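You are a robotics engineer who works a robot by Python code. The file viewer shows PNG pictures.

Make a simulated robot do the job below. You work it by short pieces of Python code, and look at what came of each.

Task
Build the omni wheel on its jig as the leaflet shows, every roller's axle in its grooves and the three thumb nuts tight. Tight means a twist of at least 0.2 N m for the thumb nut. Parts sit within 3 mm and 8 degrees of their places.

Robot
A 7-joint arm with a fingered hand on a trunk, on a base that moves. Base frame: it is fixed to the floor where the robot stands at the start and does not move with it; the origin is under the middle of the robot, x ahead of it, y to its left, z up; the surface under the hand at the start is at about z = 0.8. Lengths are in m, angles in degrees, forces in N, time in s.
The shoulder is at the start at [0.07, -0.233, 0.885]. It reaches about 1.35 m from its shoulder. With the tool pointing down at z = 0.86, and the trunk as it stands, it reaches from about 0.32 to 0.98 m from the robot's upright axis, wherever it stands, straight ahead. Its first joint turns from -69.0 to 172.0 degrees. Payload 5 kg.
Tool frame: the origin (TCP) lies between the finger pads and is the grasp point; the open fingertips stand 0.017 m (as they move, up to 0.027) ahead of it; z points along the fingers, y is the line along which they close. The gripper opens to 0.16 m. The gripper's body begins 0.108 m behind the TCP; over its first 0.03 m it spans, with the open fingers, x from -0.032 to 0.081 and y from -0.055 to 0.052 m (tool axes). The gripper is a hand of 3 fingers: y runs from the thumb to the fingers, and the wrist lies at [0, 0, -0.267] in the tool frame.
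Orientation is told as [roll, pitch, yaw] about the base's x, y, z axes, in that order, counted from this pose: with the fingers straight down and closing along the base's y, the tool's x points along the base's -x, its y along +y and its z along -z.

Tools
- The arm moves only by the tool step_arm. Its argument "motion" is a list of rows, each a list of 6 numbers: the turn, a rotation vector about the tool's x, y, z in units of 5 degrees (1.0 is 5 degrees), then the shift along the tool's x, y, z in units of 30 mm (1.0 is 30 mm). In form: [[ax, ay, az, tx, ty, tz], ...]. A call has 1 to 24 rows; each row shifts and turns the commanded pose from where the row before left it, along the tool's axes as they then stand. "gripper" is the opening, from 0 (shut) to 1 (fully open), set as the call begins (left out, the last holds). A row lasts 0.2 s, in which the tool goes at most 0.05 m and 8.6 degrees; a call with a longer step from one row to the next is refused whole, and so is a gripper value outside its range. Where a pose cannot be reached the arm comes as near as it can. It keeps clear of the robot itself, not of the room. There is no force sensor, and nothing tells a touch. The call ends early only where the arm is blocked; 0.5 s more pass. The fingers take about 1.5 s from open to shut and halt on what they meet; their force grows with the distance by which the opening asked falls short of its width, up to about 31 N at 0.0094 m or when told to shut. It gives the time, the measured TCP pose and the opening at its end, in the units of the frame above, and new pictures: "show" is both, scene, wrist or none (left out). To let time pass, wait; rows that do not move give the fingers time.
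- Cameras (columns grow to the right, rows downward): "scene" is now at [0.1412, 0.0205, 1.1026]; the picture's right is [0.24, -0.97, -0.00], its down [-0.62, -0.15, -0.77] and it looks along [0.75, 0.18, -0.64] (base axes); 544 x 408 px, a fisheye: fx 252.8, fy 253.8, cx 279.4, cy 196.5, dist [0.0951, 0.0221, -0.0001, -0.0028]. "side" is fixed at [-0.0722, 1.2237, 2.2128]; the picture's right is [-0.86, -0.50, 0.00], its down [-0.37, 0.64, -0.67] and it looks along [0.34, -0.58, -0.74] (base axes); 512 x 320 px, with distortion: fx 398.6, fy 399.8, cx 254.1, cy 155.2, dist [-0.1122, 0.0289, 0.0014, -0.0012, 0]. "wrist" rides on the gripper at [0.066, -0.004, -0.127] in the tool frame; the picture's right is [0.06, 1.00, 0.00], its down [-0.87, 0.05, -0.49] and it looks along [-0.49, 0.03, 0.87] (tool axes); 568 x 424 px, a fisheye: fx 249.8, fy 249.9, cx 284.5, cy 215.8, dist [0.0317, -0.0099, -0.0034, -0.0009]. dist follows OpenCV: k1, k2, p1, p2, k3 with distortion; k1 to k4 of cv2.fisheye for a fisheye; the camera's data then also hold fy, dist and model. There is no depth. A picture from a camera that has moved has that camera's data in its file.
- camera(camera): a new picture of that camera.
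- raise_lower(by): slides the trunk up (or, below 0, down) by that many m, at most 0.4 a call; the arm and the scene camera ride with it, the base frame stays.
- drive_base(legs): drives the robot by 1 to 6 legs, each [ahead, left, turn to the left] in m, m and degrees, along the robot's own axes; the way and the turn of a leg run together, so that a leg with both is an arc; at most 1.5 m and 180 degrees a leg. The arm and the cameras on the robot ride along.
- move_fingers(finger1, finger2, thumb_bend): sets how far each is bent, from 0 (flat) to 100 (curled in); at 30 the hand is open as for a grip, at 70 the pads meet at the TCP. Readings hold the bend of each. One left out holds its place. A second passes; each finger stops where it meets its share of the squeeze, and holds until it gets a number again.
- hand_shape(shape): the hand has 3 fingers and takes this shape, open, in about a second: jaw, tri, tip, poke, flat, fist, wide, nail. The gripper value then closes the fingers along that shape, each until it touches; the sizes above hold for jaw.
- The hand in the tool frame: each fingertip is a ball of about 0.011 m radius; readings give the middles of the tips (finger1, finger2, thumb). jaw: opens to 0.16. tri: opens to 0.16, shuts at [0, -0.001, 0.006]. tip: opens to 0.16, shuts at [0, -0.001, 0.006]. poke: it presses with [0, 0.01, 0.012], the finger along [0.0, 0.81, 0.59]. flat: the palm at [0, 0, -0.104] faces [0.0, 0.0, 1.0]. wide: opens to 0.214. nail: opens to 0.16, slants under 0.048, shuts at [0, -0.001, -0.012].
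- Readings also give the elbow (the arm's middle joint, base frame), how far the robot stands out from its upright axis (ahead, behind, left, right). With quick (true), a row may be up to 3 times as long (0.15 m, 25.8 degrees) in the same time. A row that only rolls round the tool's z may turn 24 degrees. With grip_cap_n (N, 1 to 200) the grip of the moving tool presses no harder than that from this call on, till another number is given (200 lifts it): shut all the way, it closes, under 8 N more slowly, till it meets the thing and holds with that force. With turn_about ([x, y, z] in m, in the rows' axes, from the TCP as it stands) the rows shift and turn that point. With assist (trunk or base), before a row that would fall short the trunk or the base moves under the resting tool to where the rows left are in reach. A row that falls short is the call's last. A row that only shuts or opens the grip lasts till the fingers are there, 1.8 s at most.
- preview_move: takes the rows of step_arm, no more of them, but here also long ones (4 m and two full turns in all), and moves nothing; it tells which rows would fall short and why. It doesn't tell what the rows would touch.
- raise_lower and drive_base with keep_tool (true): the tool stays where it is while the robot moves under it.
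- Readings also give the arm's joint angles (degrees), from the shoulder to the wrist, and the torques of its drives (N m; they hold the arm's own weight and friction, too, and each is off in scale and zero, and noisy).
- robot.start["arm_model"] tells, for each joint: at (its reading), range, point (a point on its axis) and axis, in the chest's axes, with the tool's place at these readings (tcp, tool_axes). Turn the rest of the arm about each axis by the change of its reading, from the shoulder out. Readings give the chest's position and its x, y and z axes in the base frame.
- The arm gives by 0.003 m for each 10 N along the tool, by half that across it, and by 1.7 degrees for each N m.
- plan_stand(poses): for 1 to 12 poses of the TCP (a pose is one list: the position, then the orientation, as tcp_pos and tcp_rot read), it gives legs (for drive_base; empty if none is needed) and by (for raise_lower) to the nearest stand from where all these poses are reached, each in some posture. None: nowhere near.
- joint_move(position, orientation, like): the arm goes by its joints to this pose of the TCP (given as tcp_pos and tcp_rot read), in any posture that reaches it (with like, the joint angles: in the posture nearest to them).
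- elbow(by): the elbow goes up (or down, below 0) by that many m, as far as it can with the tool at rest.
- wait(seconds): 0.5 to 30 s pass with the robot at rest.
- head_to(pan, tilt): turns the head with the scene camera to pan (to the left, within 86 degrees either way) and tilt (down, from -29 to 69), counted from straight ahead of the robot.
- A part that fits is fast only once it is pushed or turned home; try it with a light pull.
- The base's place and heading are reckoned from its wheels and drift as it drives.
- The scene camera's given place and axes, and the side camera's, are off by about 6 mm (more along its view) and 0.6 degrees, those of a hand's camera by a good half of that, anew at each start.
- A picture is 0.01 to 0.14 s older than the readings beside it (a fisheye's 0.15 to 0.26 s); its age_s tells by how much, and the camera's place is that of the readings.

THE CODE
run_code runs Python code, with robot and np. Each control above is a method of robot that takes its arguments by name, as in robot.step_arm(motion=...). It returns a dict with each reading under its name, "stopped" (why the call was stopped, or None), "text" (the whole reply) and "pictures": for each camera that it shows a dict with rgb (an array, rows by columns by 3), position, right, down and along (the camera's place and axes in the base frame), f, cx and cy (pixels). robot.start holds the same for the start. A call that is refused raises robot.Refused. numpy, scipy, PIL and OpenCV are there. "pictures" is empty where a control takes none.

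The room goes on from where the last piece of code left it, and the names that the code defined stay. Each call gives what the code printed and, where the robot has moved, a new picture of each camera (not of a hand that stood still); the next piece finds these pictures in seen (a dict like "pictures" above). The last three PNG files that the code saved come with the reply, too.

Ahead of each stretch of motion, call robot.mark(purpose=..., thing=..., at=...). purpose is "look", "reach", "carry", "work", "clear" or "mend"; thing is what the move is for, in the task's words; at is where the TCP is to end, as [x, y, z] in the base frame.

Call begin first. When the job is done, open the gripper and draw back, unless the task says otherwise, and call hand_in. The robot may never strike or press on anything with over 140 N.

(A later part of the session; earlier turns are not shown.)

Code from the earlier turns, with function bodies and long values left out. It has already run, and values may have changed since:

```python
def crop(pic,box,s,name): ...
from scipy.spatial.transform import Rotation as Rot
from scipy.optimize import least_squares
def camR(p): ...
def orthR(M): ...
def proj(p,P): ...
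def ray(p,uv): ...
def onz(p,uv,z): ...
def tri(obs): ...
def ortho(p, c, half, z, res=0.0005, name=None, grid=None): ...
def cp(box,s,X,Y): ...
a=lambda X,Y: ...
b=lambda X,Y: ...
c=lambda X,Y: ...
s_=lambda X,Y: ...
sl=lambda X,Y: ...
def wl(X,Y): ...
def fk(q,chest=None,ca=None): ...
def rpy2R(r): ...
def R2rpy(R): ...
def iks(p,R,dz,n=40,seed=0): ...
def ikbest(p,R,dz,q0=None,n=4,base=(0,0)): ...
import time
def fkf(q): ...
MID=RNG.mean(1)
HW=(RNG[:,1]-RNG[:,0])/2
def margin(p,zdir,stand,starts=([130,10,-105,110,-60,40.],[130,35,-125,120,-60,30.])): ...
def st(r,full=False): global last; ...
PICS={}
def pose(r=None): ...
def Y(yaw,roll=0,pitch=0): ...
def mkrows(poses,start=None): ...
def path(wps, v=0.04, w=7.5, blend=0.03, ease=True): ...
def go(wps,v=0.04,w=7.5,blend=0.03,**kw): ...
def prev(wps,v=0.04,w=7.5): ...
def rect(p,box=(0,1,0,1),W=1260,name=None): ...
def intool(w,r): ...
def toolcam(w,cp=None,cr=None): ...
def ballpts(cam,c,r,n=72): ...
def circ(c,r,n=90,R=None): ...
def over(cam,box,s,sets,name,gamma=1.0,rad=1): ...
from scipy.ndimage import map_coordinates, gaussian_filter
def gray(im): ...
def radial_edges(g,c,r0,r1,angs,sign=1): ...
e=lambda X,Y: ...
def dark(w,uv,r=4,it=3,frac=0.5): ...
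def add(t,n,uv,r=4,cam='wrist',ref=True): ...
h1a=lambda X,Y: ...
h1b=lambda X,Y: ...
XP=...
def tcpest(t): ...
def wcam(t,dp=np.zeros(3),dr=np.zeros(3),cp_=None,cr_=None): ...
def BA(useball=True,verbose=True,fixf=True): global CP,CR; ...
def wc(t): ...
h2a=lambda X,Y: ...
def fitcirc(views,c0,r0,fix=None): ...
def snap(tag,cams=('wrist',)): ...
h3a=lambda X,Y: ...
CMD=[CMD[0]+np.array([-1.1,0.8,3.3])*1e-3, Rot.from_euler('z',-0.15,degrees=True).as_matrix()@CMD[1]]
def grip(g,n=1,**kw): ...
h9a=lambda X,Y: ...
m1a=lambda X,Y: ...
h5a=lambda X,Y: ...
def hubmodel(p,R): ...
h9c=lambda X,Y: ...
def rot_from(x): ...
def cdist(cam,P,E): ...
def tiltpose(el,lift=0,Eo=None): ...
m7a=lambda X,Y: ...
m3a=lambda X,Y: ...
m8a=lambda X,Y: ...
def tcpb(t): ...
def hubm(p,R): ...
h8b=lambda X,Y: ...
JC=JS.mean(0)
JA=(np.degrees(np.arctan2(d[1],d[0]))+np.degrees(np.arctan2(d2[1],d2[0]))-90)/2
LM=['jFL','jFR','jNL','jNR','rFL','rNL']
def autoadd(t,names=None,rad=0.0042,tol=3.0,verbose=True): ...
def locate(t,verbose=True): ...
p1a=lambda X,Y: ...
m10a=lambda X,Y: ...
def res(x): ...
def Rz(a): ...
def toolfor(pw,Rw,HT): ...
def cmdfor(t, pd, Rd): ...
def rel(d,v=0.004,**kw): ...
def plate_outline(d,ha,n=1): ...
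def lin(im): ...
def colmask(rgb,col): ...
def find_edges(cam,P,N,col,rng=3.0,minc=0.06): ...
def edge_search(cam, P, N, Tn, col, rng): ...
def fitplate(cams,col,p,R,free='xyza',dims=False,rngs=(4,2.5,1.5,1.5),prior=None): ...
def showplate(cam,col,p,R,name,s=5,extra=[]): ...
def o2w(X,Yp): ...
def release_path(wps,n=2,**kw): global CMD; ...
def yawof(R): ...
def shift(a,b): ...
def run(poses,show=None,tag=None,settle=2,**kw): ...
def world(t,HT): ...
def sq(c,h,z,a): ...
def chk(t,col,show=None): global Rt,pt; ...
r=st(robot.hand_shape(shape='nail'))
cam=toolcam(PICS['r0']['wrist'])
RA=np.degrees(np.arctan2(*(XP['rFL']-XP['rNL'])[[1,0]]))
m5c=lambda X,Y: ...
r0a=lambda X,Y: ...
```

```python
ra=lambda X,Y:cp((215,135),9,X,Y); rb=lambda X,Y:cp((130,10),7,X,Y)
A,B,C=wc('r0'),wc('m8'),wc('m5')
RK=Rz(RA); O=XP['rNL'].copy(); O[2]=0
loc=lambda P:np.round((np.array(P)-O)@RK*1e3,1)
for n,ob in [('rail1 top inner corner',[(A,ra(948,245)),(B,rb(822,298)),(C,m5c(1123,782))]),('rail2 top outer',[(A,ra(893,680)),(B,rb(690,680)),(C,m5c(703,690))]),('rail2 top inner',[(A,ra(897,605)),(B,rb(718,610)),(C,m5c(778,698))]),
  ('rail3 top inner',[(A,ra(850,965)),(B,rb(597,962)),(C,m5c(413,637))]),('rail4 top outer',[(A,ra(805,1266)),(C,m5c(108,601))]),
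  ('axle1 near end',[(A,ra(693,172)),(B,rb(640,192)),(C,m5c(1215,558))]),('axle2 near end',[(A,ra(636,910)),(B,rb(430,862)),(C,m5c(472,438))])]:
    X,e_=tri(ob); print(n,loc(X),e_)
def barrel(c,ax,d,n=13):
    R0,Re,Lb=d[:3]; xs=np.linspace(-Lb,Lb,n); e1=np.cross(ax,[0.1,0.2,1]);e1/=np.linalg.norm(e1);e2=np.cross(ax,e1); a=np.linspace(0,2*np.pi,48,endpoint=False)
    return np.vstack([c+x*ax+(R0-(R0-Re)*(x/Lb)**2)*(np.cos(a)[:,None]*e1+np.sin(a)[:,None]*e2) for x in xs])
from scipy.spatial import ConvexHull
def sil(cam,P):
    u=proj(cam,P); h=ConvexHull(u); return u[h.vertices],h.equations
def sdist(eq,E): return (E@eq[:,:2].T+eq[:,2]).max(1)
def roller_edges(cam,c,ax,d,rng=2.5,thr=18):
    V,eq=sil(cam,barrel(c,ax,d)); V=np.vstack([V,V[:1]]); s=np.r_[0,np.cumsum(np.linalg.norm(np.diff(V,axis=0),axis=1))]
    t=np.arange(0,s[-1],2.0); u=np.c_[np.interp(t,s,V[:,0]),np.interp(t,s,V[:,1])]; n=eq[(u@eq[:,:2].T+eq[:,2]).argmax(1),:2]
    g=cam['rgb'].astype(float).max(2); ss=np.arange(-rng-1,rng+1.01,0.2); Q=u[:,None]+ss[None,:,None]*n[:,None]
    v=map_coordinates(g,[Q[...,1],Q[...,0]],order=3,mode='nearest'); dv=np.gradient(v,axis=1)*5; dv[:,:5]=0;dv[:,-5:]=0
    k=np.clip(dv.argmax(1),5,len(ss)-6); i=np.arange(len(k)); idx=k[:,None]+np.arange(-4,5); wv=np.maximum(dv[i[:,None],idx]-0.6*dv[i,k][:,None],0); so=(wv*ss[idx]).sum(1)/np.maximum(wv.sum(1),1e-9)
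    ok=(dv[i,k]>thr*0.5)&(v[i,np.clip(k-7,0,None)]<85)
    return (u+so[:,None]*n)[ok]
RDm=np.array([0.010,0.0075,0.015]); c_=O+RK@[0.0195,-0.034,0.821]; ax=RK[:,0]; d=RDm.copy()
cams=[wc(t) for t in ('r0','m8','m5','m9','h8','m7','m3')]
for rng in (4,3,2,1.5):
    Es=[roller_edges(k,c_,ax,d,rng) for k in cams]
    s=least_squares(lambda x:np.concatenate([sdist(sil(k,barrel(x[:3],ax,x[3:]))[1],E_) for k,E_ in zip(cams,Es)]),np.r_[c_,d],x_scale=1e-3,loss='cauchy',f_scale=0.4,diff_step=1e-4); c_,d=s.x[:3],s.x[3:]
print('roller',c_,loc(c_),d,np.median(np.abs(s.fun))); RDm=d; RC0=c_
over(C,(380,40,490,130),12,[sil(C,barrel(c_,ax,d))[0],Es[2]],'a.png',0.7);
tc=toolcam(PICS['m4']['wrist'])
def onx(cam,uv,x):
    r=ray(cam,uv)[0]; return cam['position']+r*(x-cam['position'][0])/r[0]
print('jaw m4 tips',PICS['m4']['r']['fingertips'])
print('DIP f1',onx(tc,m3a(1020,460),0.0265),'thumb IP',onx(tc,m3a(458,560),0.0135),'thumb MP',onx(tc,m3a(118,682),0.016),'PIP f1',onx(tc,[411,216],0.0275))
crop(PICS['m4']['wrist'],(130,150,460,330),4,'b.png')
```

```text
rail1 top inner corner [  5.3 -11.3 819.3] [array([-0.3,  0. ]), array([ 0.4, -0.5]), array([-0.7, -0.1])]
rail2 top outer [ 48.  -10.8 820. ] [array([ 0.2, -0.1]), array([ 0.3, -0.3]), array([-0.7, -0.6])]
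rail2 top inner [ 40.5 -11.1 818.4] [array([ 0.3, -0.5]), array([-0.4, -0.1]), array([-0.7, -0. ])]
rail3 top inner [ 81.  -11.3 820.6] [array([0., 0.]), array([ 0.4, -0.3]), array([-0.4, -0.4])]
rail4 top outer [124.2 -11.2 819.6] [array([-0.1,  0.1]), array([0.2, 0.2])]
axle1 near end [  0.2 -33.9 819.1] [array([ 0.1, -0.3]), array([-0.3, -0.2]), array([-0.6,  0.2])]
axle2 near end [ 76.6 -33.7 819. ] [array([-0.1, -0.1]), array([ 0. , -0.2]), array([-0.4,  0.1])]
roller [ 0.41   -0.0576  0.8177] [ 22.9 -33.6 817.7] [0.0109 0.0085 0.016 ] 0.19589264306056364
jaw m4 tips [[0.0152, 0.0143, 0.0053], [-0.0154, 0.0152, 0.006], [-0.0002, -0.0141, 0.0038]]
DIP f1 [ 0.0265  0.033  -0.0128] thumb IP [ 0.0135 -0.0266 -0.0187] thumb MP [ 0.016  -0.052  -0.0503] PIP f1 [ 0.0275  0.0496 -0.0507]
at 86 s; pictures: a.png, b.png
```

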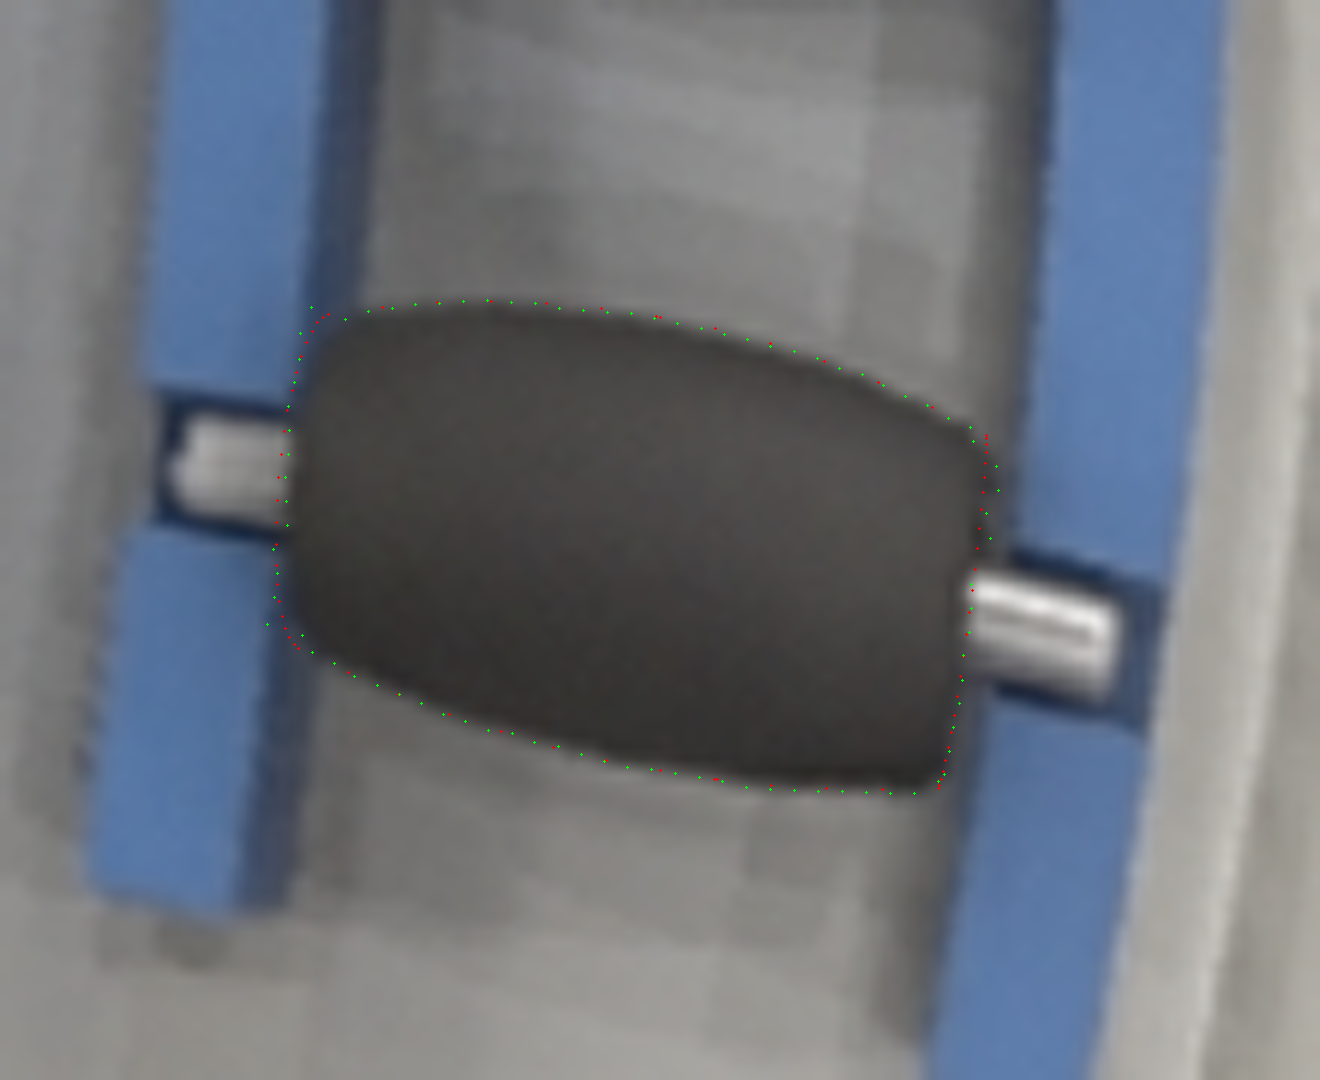

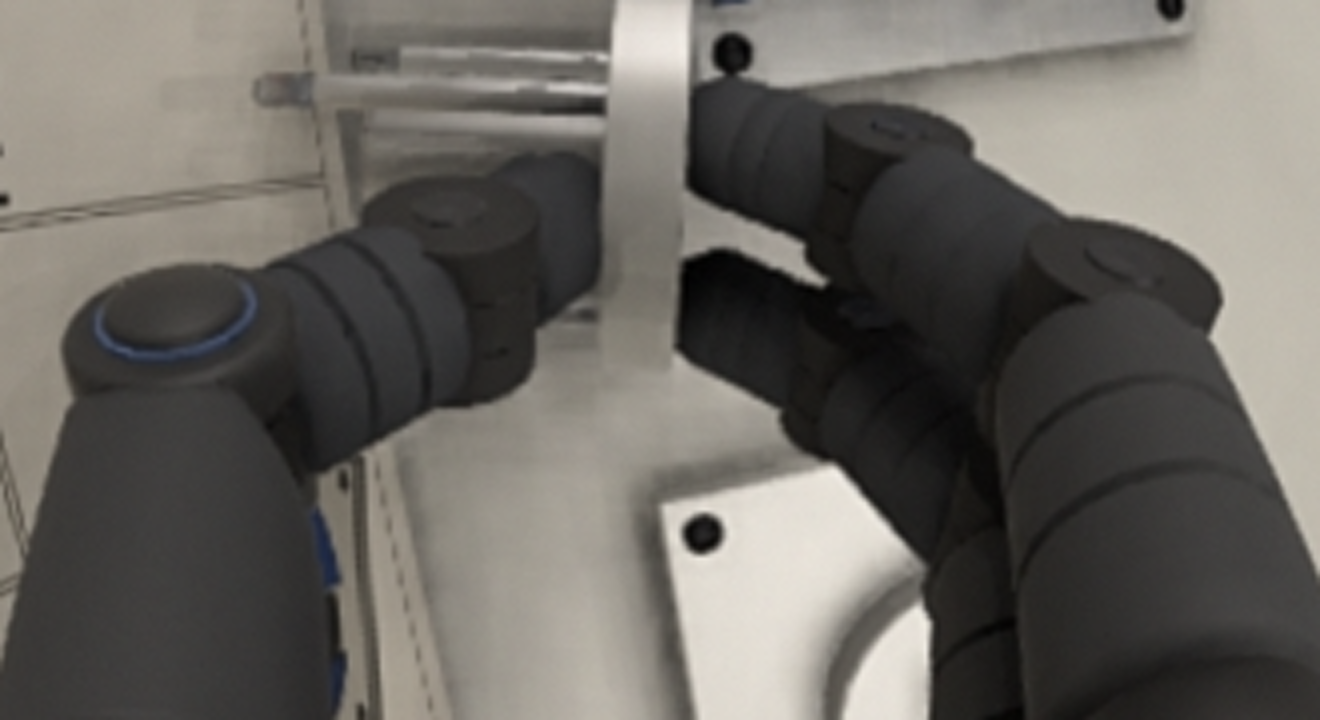

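```python
def fitroller(cams,c_,ax,free='xyz',rngs=(4,2.5,1.5),d=None):
    d=RDm if d is None else d; c_=np.array(c_,float); ax=np.array(ax,float); mask=np.array([k in free for k in 'xyzab'])
    for rng in rngs:
        Es=[roller_edges(k,c_,ax,d,rng) for k in cams]; e1=np.cross([0,0,1.],ax); e1/=np.linalg.norm(e1); e2=np.cross(ax,e1)
        def un(x):
            z=np.zeros(5); z[mask]=x; a=ax+z[3]*e1*50+z[4]*e2*50; return c_+z[:3],a/np.linalg.norm(a)
        s=least_squares(lambda x:np.concatenate([sdist(sil(k,barrel(*un(x-1),d))[1],E_) for k,E_ in zip(cams,Es)]),np.ones(mask.sum()),x_scale=1e-3,loss='cauchy',f_scale=0.4,diff_step=1e-6); c_,ax=un(s.x-1)
    return c_,ax,np.median(np.abs(s.fun)),len(s.fun)
ROL={}
for row,x0,ts in ((0,0.0229,('h8','r0','b4')),(1,0.0992,('b4','b5','m8','b9'))):
    for i in range(6):
        c_,_,m,n=fitroller([wc(t) for t in ts],O+RK@[x0,-0.0336-0.042*i,0.8177],RK[:,0],'xy'); print(row,i,loc(c_),round(m,2),n); ROL[row,i]=c_
def tiltR(yaw,tilt): return Y(yaw)@Rot.from_euler('x',-tilt,degrees=True).as_matrix()
print(tiltR(0,23))
def ikset(p,R,n=12):
    ch=np.array(last['chest position']); ca=np.array(last['chest axes']); out=[]
    Rl=ca@R; pl=ca@(p-ch)
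    for j5 in range(-82,-20,6):
        def f(x):
            a,b,_,_=fkf(np.r_[x[:4],j5,x[4:]]); return np.r_[(a-pl)*10,Rot.from_matrix(b@Rl.T).as_rotvec()]
        for q7 in (0,140,-140):
            r=least_squares(f,np.array([90,35,-120,125,-20,q7],float),max_nfev=40)
            if r.cost<1e-8:
                q=np.r_[r.x[:4],j5,r.x[4:]]; q[6]=(q[6]+180)%360-180; m=(HW-abs(q-MID))
                if m[:6].min()>0: out.append(q)
                break
    return out
for al in (172.7,-7.3,232.7,112.7,202.7,142.7):
    u_=Rz(al)[:,0]; o=ikset(np.array([JC[0],JC[1],0.86])+0.064*u_,tiltR(al+90,23)); print(al,[(int(q[4]),int(q[6])) for q in o])
```

```text
0 0 [ 22.9 -33.6 817.7] 0.17 156
0 1 [ 22.9 -76.6 817.7] 0.22 143
0 2 [  22.8 -119.6  817.7] 0.22 137
0 3 [  22.7 -162.6  817.7] 0.22 126
0 4 [  22.6 -205.5  817.7] 0.29 112
0 5 [  22.4 -248.3  817.7] 0.35 101
1 0 [ 99.3 -33.9 817.7] 0.22 168
1 1 [ 99.2 -77.  817.7] 0.27 143
1 2 [  99.3 -120.2  817.7] 0.21 133
1 3 [ 100.1 -163.1  817.7] 0.28 122
1 4 [  99.2 -206.   817.7] 0.37 125
1 5 [  99.7 -249.3  817.7] 0.26 117
[[-1.      0.      0.    ]
 [ 0.      0.9205  0.3907]
 [ 0.      0.3907 -0.9205]]
172.7 [(-82, -153), (-76, -152), (-70, -151), (-64, -150), (-58, -149), (-52, -147), (-28, 53), (-22, 51)]
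-7.3 [(-82, -22), (-76, -20), (-70, -18), (-64, -16), (-58, -13), (-52, -11), (-46, -8), (-40, -5)]
232.7 [(-82, 87), (-76, 88), (-70, 89), (-64, 90), (-58, 92), (-52, 93), (-46, 94), (-40, 96), (-34, 97), (-28, 99), (-22, 101)]
112.7 [(-82, -94), (-76, -93), (-70, -92), (-64, -90), (-58, -89), (-52, -87)]
202.7 [(-82, 138), (-76, 138), (-70, 139), (-64, 140), (-58, 142), (-52, 143), (-46, 145), (-40, 146), (-34, 148)]
142.7 [(-82, -115), (-76, -114), (-70, -113), (-64, -112), (-58, -110)]
at 86 s; pictures: none, as the robot has not moved
```

```python
for row,x0 in ((0,0.0228),(1,0.0993)):
    for i in range(6): ROL[row,i]=O+RK@[x0,-0.0337-0.043*i,0.8177]
RT=np.array([0,0.0008,0.0119]); TILT=23.3
def pickpose(k,side,up=0):
    R=tiltR(RA+(0 if side=='R' else 180),TILT); return ROL[k]+[0,0,up]-R@RT,R
r=st(robot.hand_shape(shape='jaw'))
pd,Rd=pickpose((0,5),'R',0.016); OFFR=np.array([-1.8,-1.8,-2.2])*1e-3
robot.mark(purpose='reach',thing='roller',at=[float(v) for v in pickpose((0,5),'R')[0]])
W=[(pd-OFFR+[0,0.01,0.022],Rd),(pd-OFFR,Rd)]; prev(W)
go(W,v=0.03,blend=0.015,gripper=0.135,tag='r1'); print(last['fingertips'])
autoadd('r1'); p,R=locate('r1')
cam=toolcam(PICS['r1']['wrist'])
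ct,at,m,n=fitroller([cam],R.T@(ROL[0,5]-p),R.T@RK[:,0],'xy'); print('in tool',ct,'pred',R.T@(ROL[0,5]-p),m,n)
over(wc('r1'),(200,110,420,280),6,[sil(wc('r1'),barrel(ROL[k],RK[:,0],RDm))[0] for k in ((0,5),(0,4),(1,5),(0,3))],'a.png',0.65);
```

```text
t 87.1 pos [0.4092, -0.0592, 0.8732] rot [-0.2, 0.0, -6.4] w 0.157 stopped None q [92.9, 53.3, -124.4, 128.8, -63.2, -18.4, 77.0]
every row is in reach
fingertips at the last pose, as now bent (base frame): [[0.38, -0.189, 0.874], [0.41, -0.193, 0.874], [0.377, -0.355, 0.804]]
t 89.7 pos [0.3857, -0.2764, 0.8455] rot [23.4, -0.1, -6.4] w 0.025 stopped None q [85.7, 86.8, -118.7, 113.2, -48.0, 7.5, 28.7]
   err mm [-0.3 -1.5 -1. ] deg [ 0.09 -0.11  0.28]
r1 tcp est [ 0.3858 -0.2759  0.8462] minus cmd mm [-0.1 -1.  -0.3] deg [ 0.09 -0.17  0.32]
[[0.0151, 0.0193, 0.0063], [-0.0153, 0.0205, 0.0058], [0.0003, -0.0247, 0.0039]]
r1 [('jFR', array([0.6, 1.1])), ('jNR', array([0.9, 1.1]))]
r1 tcp [ 0.3853 -0.276   0.8447] [23.33 -0.15 -6.29] minus cmd [-0.7 -1.2 -1.8] px 0.06
in tool [ 0.0012 -0.006   0.0266] pred [ 0.0011 -0.0064  0.0266] 0.28278489638893234 57
at 90 s; pictures: scene, wrist, side, a.png
```

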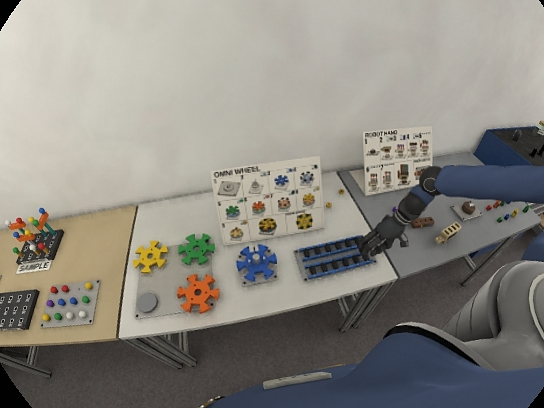

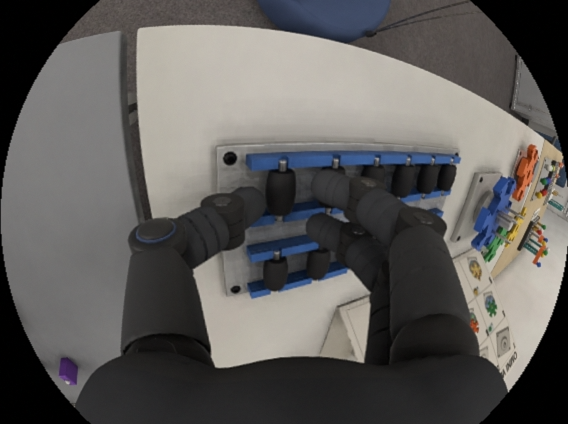

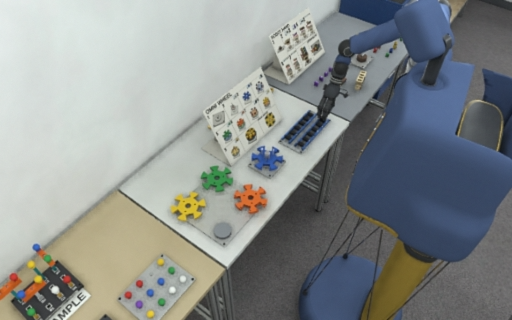

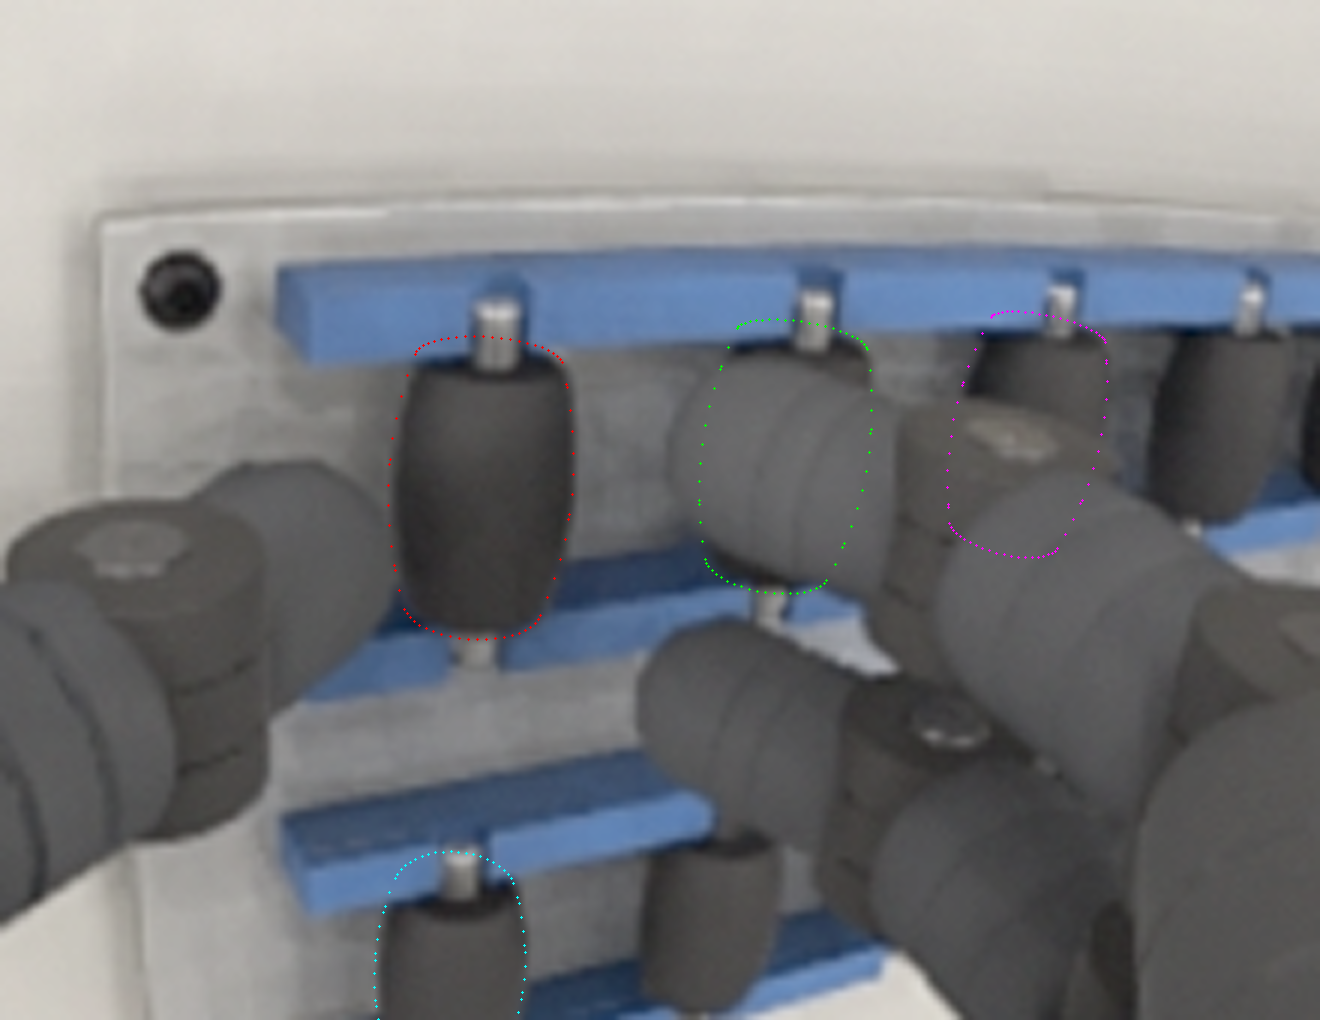

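```python
cam=wc('r1')
for n,q in (('rNR',(229.7,158)),('rFR',(235.5,289))):
    v=add('r1',n,q,8 if n=='rNR' else 6); XP[n]=onz(cam,v,0.8054)[0]; print(n,loc(XP[n]))
print(loc(XP['rNL']),loc(XP['rFL']))
LM+=['rNR','rFR']
for t in ('m3','m1','m8','h9','m4','m10','r1'): print(t,PICS[t]['r']['grip_width'],PICS[t]['r']['fingertips'],PICS[t]['r']['bend'])
def balls(t):
    cam=toolcam(PICS[t]['wrist']); return [ballpts(cam,f,r_) for f,r_ in zip(PICS[t]['r']['fingertips'],(.0101,.0101,.0117))]
over(toolcam(PICS['r1']['wrist']),(210,150,370,260),8,balls('r1'),'a.png',0.6);
```

```text
rNR [   0.1 -281.5  805.4]
rFR [ 122.7 -281.8  805.4]
[  0.    0.  805.4] [122.4   0.  805.6]
m3 0.0315 [[0.015, 0.026, 0.0057], [-0.0155, 0.0252, 0.0062], [0.0001, -0.0277, 0.0055]] [62.0, 62.0, 62.0]
m1 0.0466 [[0.0152, 0.0344, 0.0073], [-0.0152, 0.0358, 0.0073], [-0.0009, -0.0354, 0.0051]] [58.0, 58.0, 58.0]
m8 0.0724 [[0.0144, 0.0466, 0.0061], [-0.0143, 0.0464, 0.0057], [-0.0001, -0.0478, 0.0054]] [52.0, 52.0, 52.0]
h9 0.0066 [[0.0145, 0.0142, 0.0063], [-0.0147, 0.0138, 0.0053], [-0.0005, -0.0144, 0.0048]] [68.0, 68.0, 68.0]
m4 0.0081 [[0.0152, 0.0143, 0.0053], [-0.0154, 0.0152, 0.006], [-0.0002, -0.0141, 0.0038]] [69.0, 68.0, 68.0]
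m10 0.0139 [[0.0153, 0.0188, 0.0062], [-0.0153, 0.0159, 0.0061], [-0.0001, -0.0158, 0.0032]] [66.0, 67.0, 67.0]
r1 0.025 [[0.0151, 0.0193, 0.0063], [-0.0153, 0.0205, 0.0058], [0.0003, -0.0247, 0.0039]] [65.0, 65.0, 63.0]
at 90 s; pictures: a.png
```

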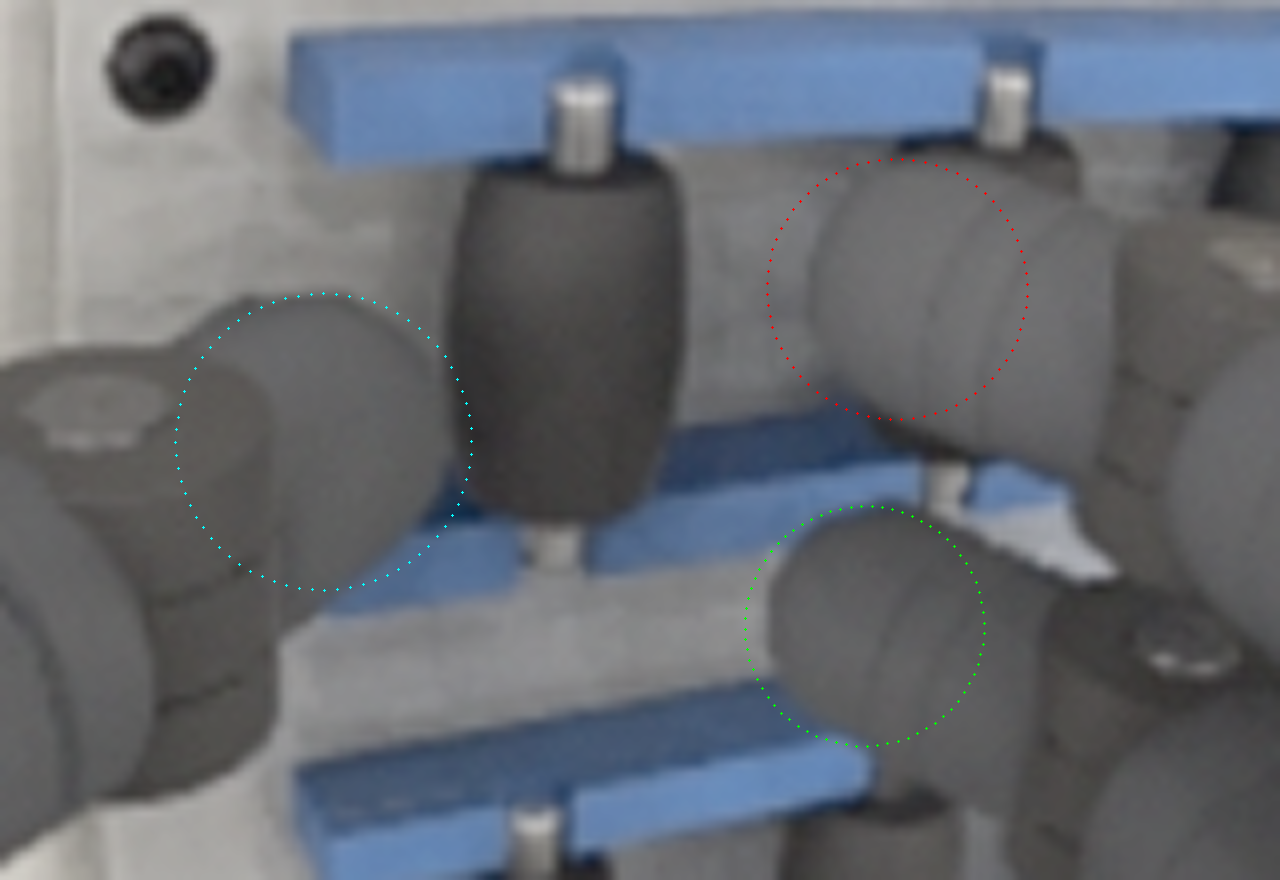

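```python
time.sleep(1.0)
q=robot.camera(camera='wrist')['pictures']['wrist']; print(q['age_s'],np.abs(q['rgb'].astype(int)-PICS['r1']['wrist']['rgb'])[165:260,210:370].mean())
def tipfit(w,guess):
    cam=toolcam(w); g=gaussian_filter(w['rgb'].astype(float).max(2),0.5); out=[]
    for i,(f,r_,an) in enumerate(zip(guess,(.0101,.0101,.0117),(range(150,260,8),range(150,260,8),range(-70,-5,8)))):
        f=np.array(f,float); f[0]=(0.015,-0.015,0)[i]; f[2]=(0.006,0.006,0.005)[i]
        ys=f[1]+np.arange(-0.005,0.005,0.0001); sc_=[]
        for y in ys:
            B_=proj(cam,ballpts(cam,[f[0],y,f[2]],r_)); c0=B_.mean(0); d_=B_-c0; a=np.degrees(np.arctan2(d_[:,1],d_[:,0])); a=(a-an[0])%360; m=a<=an[-1]-an[0]
            n=d_[m]/np.linalg.norm(d_[m],axis=1)[:,None]; v=[map_coordinates(g,(B_[m]+k*n).T[::-1],order=1) for k in (-0.7,0.7)]
            sc_.append(np.minimum(np.abs(v[1]-v[0]),25).mean())
        out.append(round(ys[np.argmax(sc_)]*1e3,1))
    return out
print(tipfit(q,last['fingertips']),[ (t,tipfit(PICS[t]['wrist'],PICS[t]['r']['fingertips']),[round(f[1]*1e3,1) for f in PICS[t]['r']['fingertips']]) for t in ('m3','m1','m8','h9')])
over(toolcam(q),(210,150,370,260),8,balls('r1'),'a.png',0.6);
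```

```text
0.183 2.4061842105263156
[np.float64(22.2), np.float64(22.1), np.float64(-26.4)] [('m3', [np.float64(25.4), np.float64(25.0), np.float64(-27.6)], [26.0, 25.2, -27.7]), ('m1', [np.float64(33.2), np.float64(33.6), np.float64(-36.8)], [34.4, 35.8, -35.4]), ('m8', [np.float64(45.9), np.float64(46.4), np.float64(-48.2)], [46.6, 46.4, -47.8]), ('h9', [np.float64(14.5), np.float64(14.6), np.float64(-16.4)], [14.2, 13.8, -14.4])]
at 90 s; pictures: a.png
```

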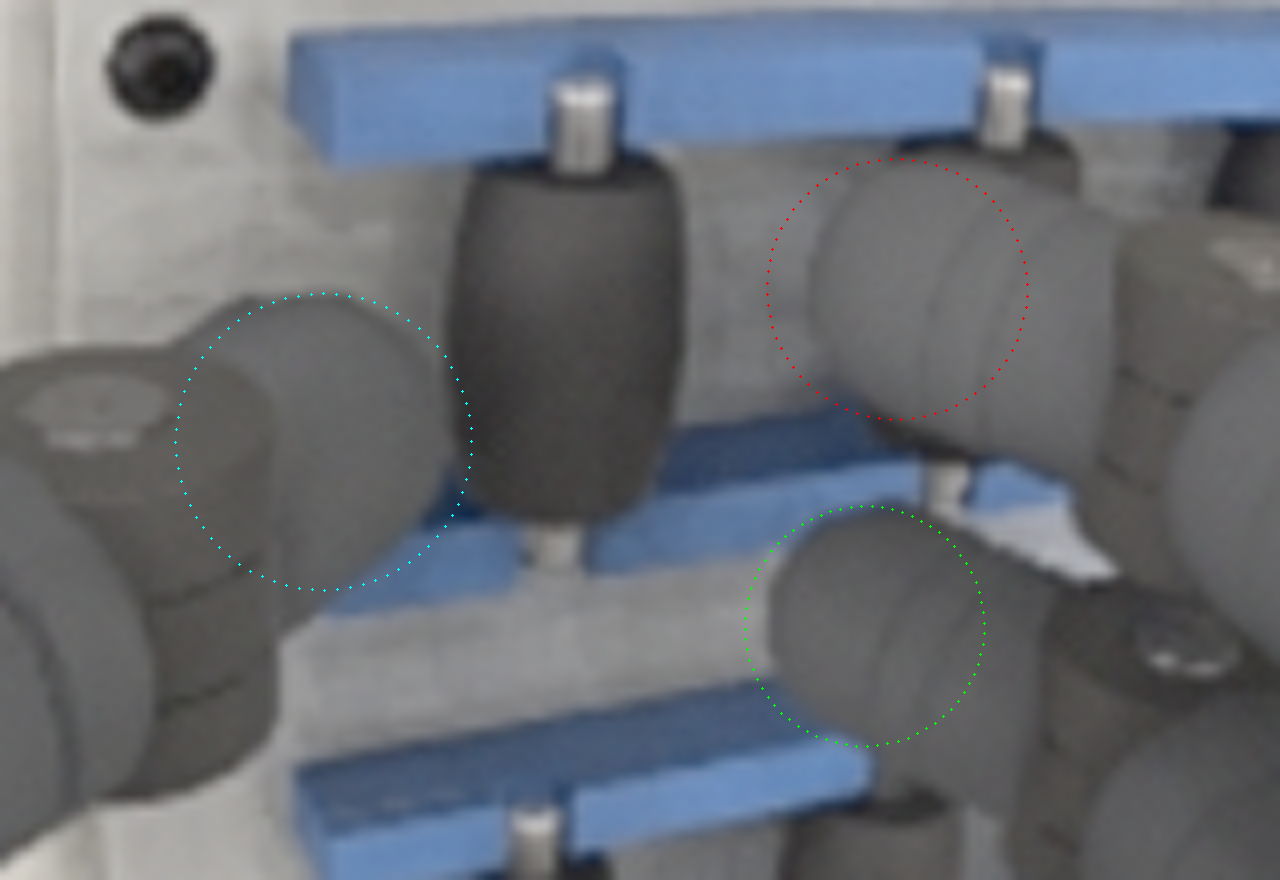

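```python
RT=np.array([0,-0.0002,0.0122])
autoadd('r1'); p,R=locate('r1')
ct,at,m,n=fitroller([toolcam(PICS['r1']['wrist'])],R.T@(ROL[0,5]-p),R.T@RK[:,0],'xy'); cw=p+R@ct; cw[2]=0.8177; print(loc(cw))
Rd=tiltR(RA,TILT); pd=cw-Rd@RT
go([cmdfor('r1',pd,Rd)],v=0.006,tag='r2'); print(last['fingertips'],last['joint torques'])
autoadd('r2'); p,R=locate('r2'); print('roller in tool',R.T@(cw-p), tipfit(PICS['r2']['wrist'],last['fingertips']))
cam=wc('r2'); over(cam,(220,140,370,270),8,[sil(cam,barrel(cw,RK[:,0],RDm))[0]],'a.png',0.6);
```

```text
r1 [('jFR', array([-0.,  0.])), ('jNR', array([0.1, 0. ])), ('rNR', array([-0.1, -0. ])), ('rFR', array([-0.,  0.]))]
r1 tcp [ 0.3854 -0.276   0.8447] [23.33 -0.14 -6.29] minus cmd [-0.6 -1.1 -1.8] px 0.06
[  22.7 -248.3  817.7]
t 91.4 pos [0.3859, -0.2753, 0.8314] rot [23.2, 0.0, -6.9] w 0.0221 stopped None q [84.2, 86.0, -119.1, 112.6, -46.1, 6.9, 28.9]
   err mm [ 1.1 -0.9  0.6] deg [-0.09 -0.13  0.18]
r2 tcp est [ 0.3856 -0.2756  0.8312] minus cmd mm [ 0.8 -1.3  0.4] deg [-0.15 -0.23  0.2 ]
[[0.0151, 0.0211, 0.006], [-0.0147, 0.0208, 0.0057], [-0.0005, -0.0214, 0.0038]] [16.39, 2.02, 16.32, 1.63, 0.71, 0.59, 0.3]
r2 [('jFR', array([0.2, 1. ])), ('jNR', array([0.3, 1.2])), ('rNR', array([0.2, 1.4])), ('rFR', array([0.2, 1.2]))]
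r2 tcp [ 0.3848 -0.2755  0.8305] [23.08 -0.09 -6.78] minus cmd [-0.  -1.1 -0.3] px 0.14
roller in tool [ 0.0006 -0.0008  0.0136] [np.float64(18.2), np.float64(21.0), np.float64(-20.8)]
at 91 s; pictures: scene, wrist, side, a.png
```

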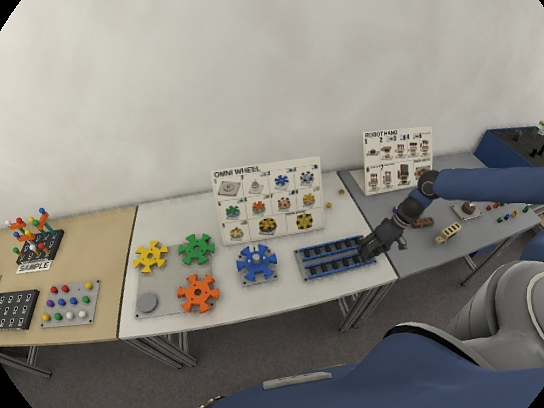

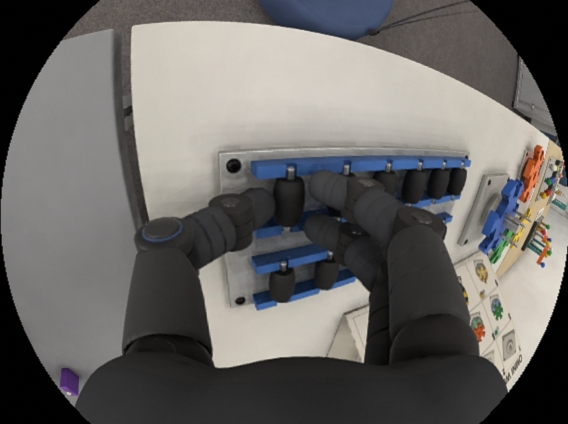

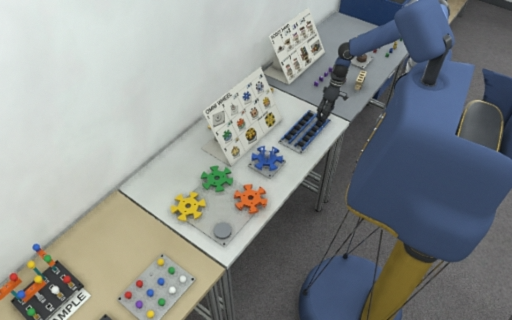

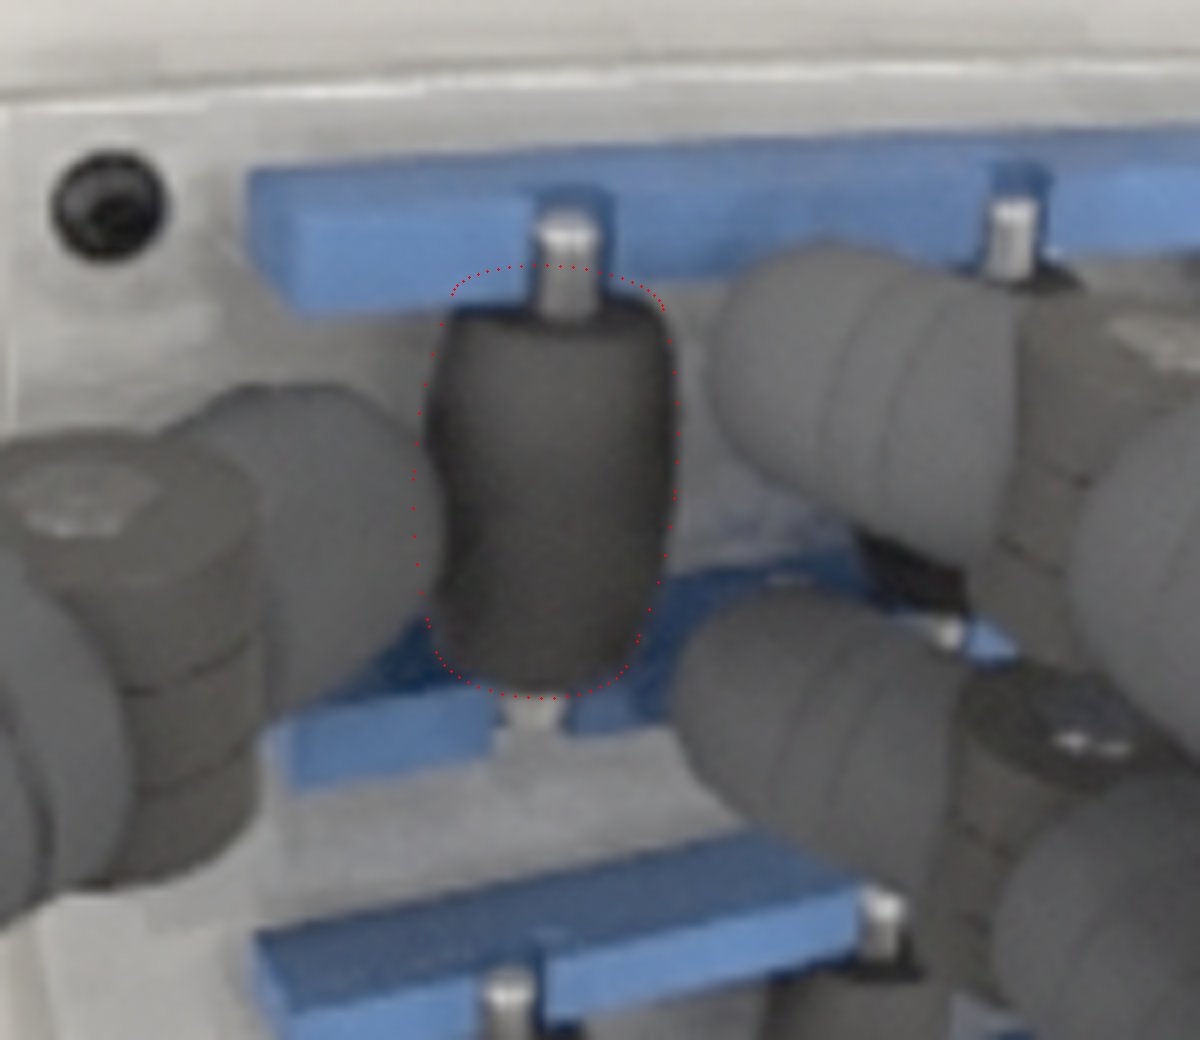

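```python
print(PICS['r1']['r']['joint torques'],PICS['r2']['r']['joint torques'])
th=p+R@[0,-0.0212,0.005]; TILT=20.3; Rd=tiltR(RA,TILT); pd=th-Rd@[0,-0.0212,0.005]-RK[:,1]*0.0012-RK[:,0]*0.0005
c1=cmdfor('r1',pd+[0,0,-0.0005],Rd)
run([c1,c1]); grip(0.0,4,grip_cap_n=8,tag='r3'); print(last['fingertips'],last['joint torques'])
autoadd('r3'); p,R=locate('r3'); print('roller in tool',R.T@(cw-p))
cam=wc('r3'); over(cam,(220,140,370,270),8,[sil(cam,barrel(cw,RK[:,0],RDm))[0]],'a.png',0.6);
```

```text
[18.12, 3.2, 19.95, 0.57, 0.77, 0.5, 0.15] [16.39, 2.02, 16.32, 1.63, 0.71, 0.59, 0.3]
t 92.3 pos [0.385, -0.2741, 0.8325] rot [20.6, 0.0, -6.9] w 0.0206 stopped None q [84.5, 85.4, -118.7, 113.6, -47.7, 3.9, 30.2]
   err mm [0.2 0.8 1.5] deg [ 0.31 -0.18  0.18]
t 94.2 pos [0.385, -0.2751, 0.8326] rot [21.1, 0.0, -6.8] w 0.0104 stopped None q [84.5, 85.5, -118.7, 113.4, -47.6, 4.7, 30.0]
   err mm [ 0.2 -0.2  1.6] deg [ 0.81 -0.24  0.28]
r3 tcp est [ 0.3855 -0.2747  0.8335] minus cmd mm [0.6 0.2 2.5] deg [ 0.82 -0.3   0.28]
[[0.0151, 0.0148, 0.008], [-0.0147, 0.0143, 0.007], [-0.0002, -0.0187, 0.005]] [14.47, 4.86, 15.15, -2.22, 0.0, -2.1, 0.19]
r3 [('jFR', array([0.5, 1.1])), ('jNR', array([0.7, 1. ])), ('rNR', array([-0.5,  0.5])), ('rFR', array([-0.3,  1.2]))]
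r3 tcp [ 0.3855 -0.2742  0.8322] [21.03 -0.03 -6.69] minus cmd [0.7 0.7 1.2] px 0.11
roller in tool [ 0.0012 -0.0022  0.0147]
at 94 s; pictures: scene, wrist, side, a.png
```

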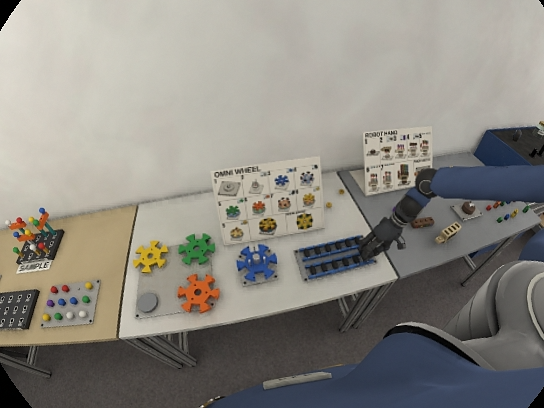

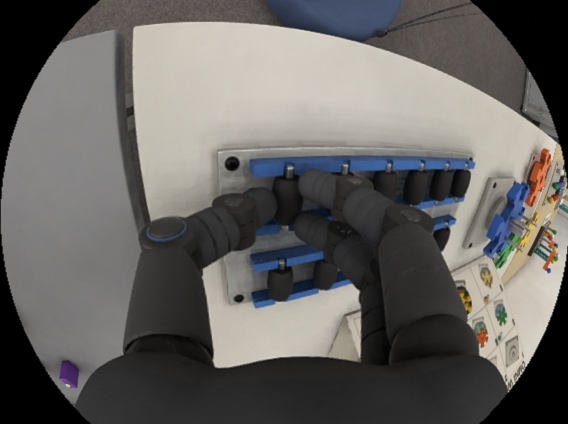

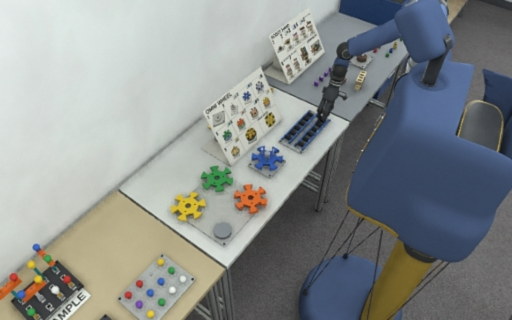

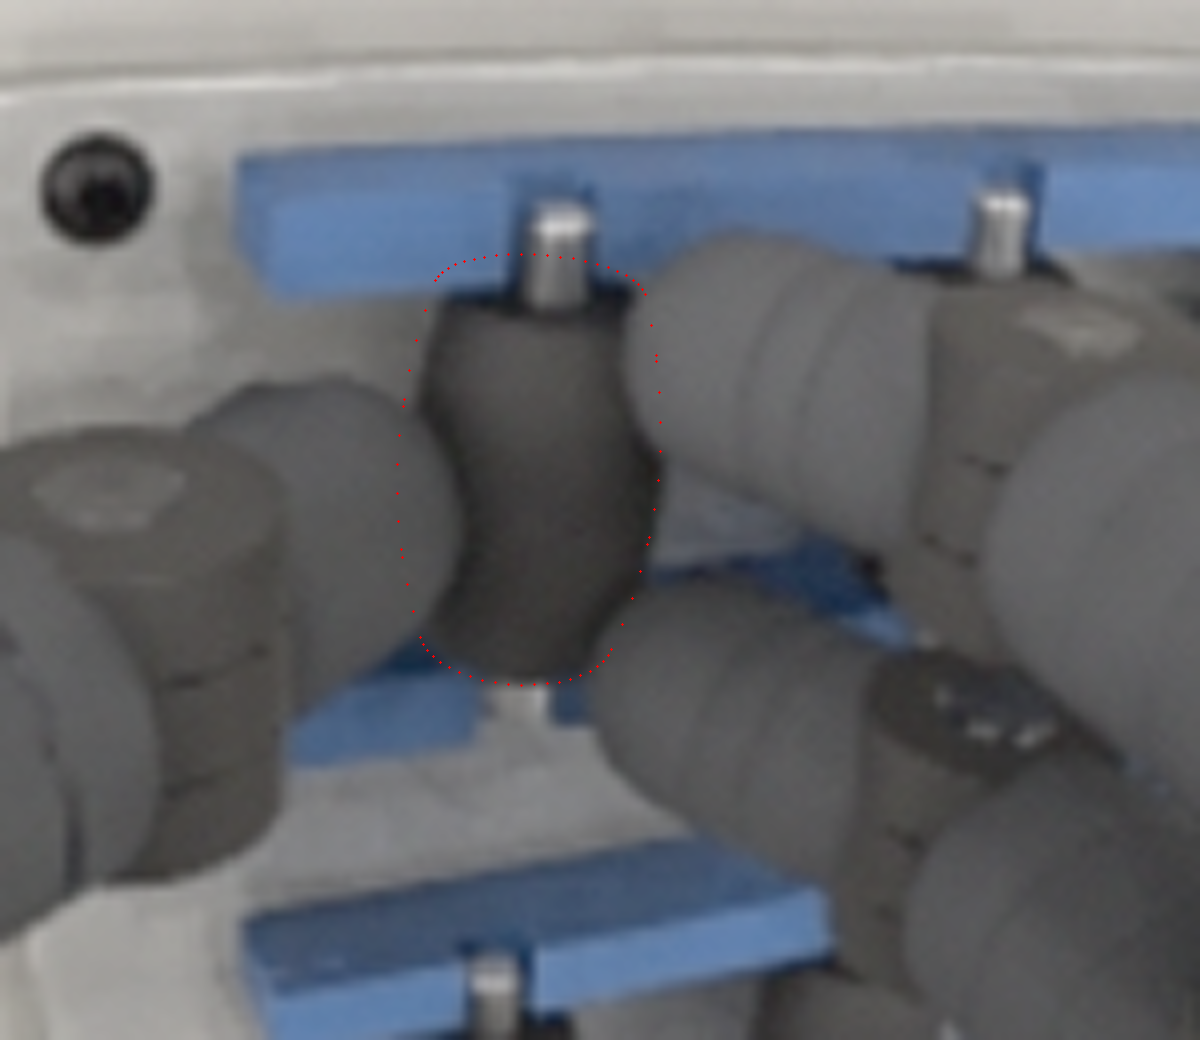

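```python
rel([0,0,0.0075],v=0.004,tag='r4',settle=5); print(last['fingertips'],last['joint torques'])
autoadd('r4'); p,R=locate('r4'); print('rack seat in tool',R.T@(cw-p))
cam=wc('r4'); over(cam,(220,140,370,270),8,[sil(cam,barrel(cw,RK[:,0],RDm))[0]],'a.png',0.6);
```

```text
t 95.9 pos [0.3849, -0.2765, 0.8367] rot [20.6, -0.1, -6.9] w 0.0072 stopped None q [84.8, 85.9, -118.2, 114.0, -48.6, 4.1, 30.4]
   err mm [ 0.1 -1.6 -1.8] deg [ 0.3  -0.28  0.18]
r4 tcp est [ 0.3851 -0.2764  0.8375] minus cmd mm [ 0.3 -1.5 -1. ] deg [ 0.25 -0.19  0.19]
[[0.0157, 0.009, 0.0059], [-0.0152, 0.0102, 0.0064], [0.0, -0.0159, 0.0036]] [18.59, 4.0, 20.03, 0.77, 0.82, 0.64, 0.02]
r4 [('jFR', array([0.1, 1.1])), ('jNR', array([0.2, 1.1])), ('rNR', array([-0.7,  1.2])), ('rFR', array([-0.5,  1.1]))]
r4 tcp [ 0.3845 -0.2757  0.8369] [20.46  0.   -6.79] minus cmd [-0.3 -0.8 -1.6] px 0.11
rack seat in tool [ 0.0004 -0.0022  0.0196]
at 96 s; pictures: scene, wrist, side, a.png
```

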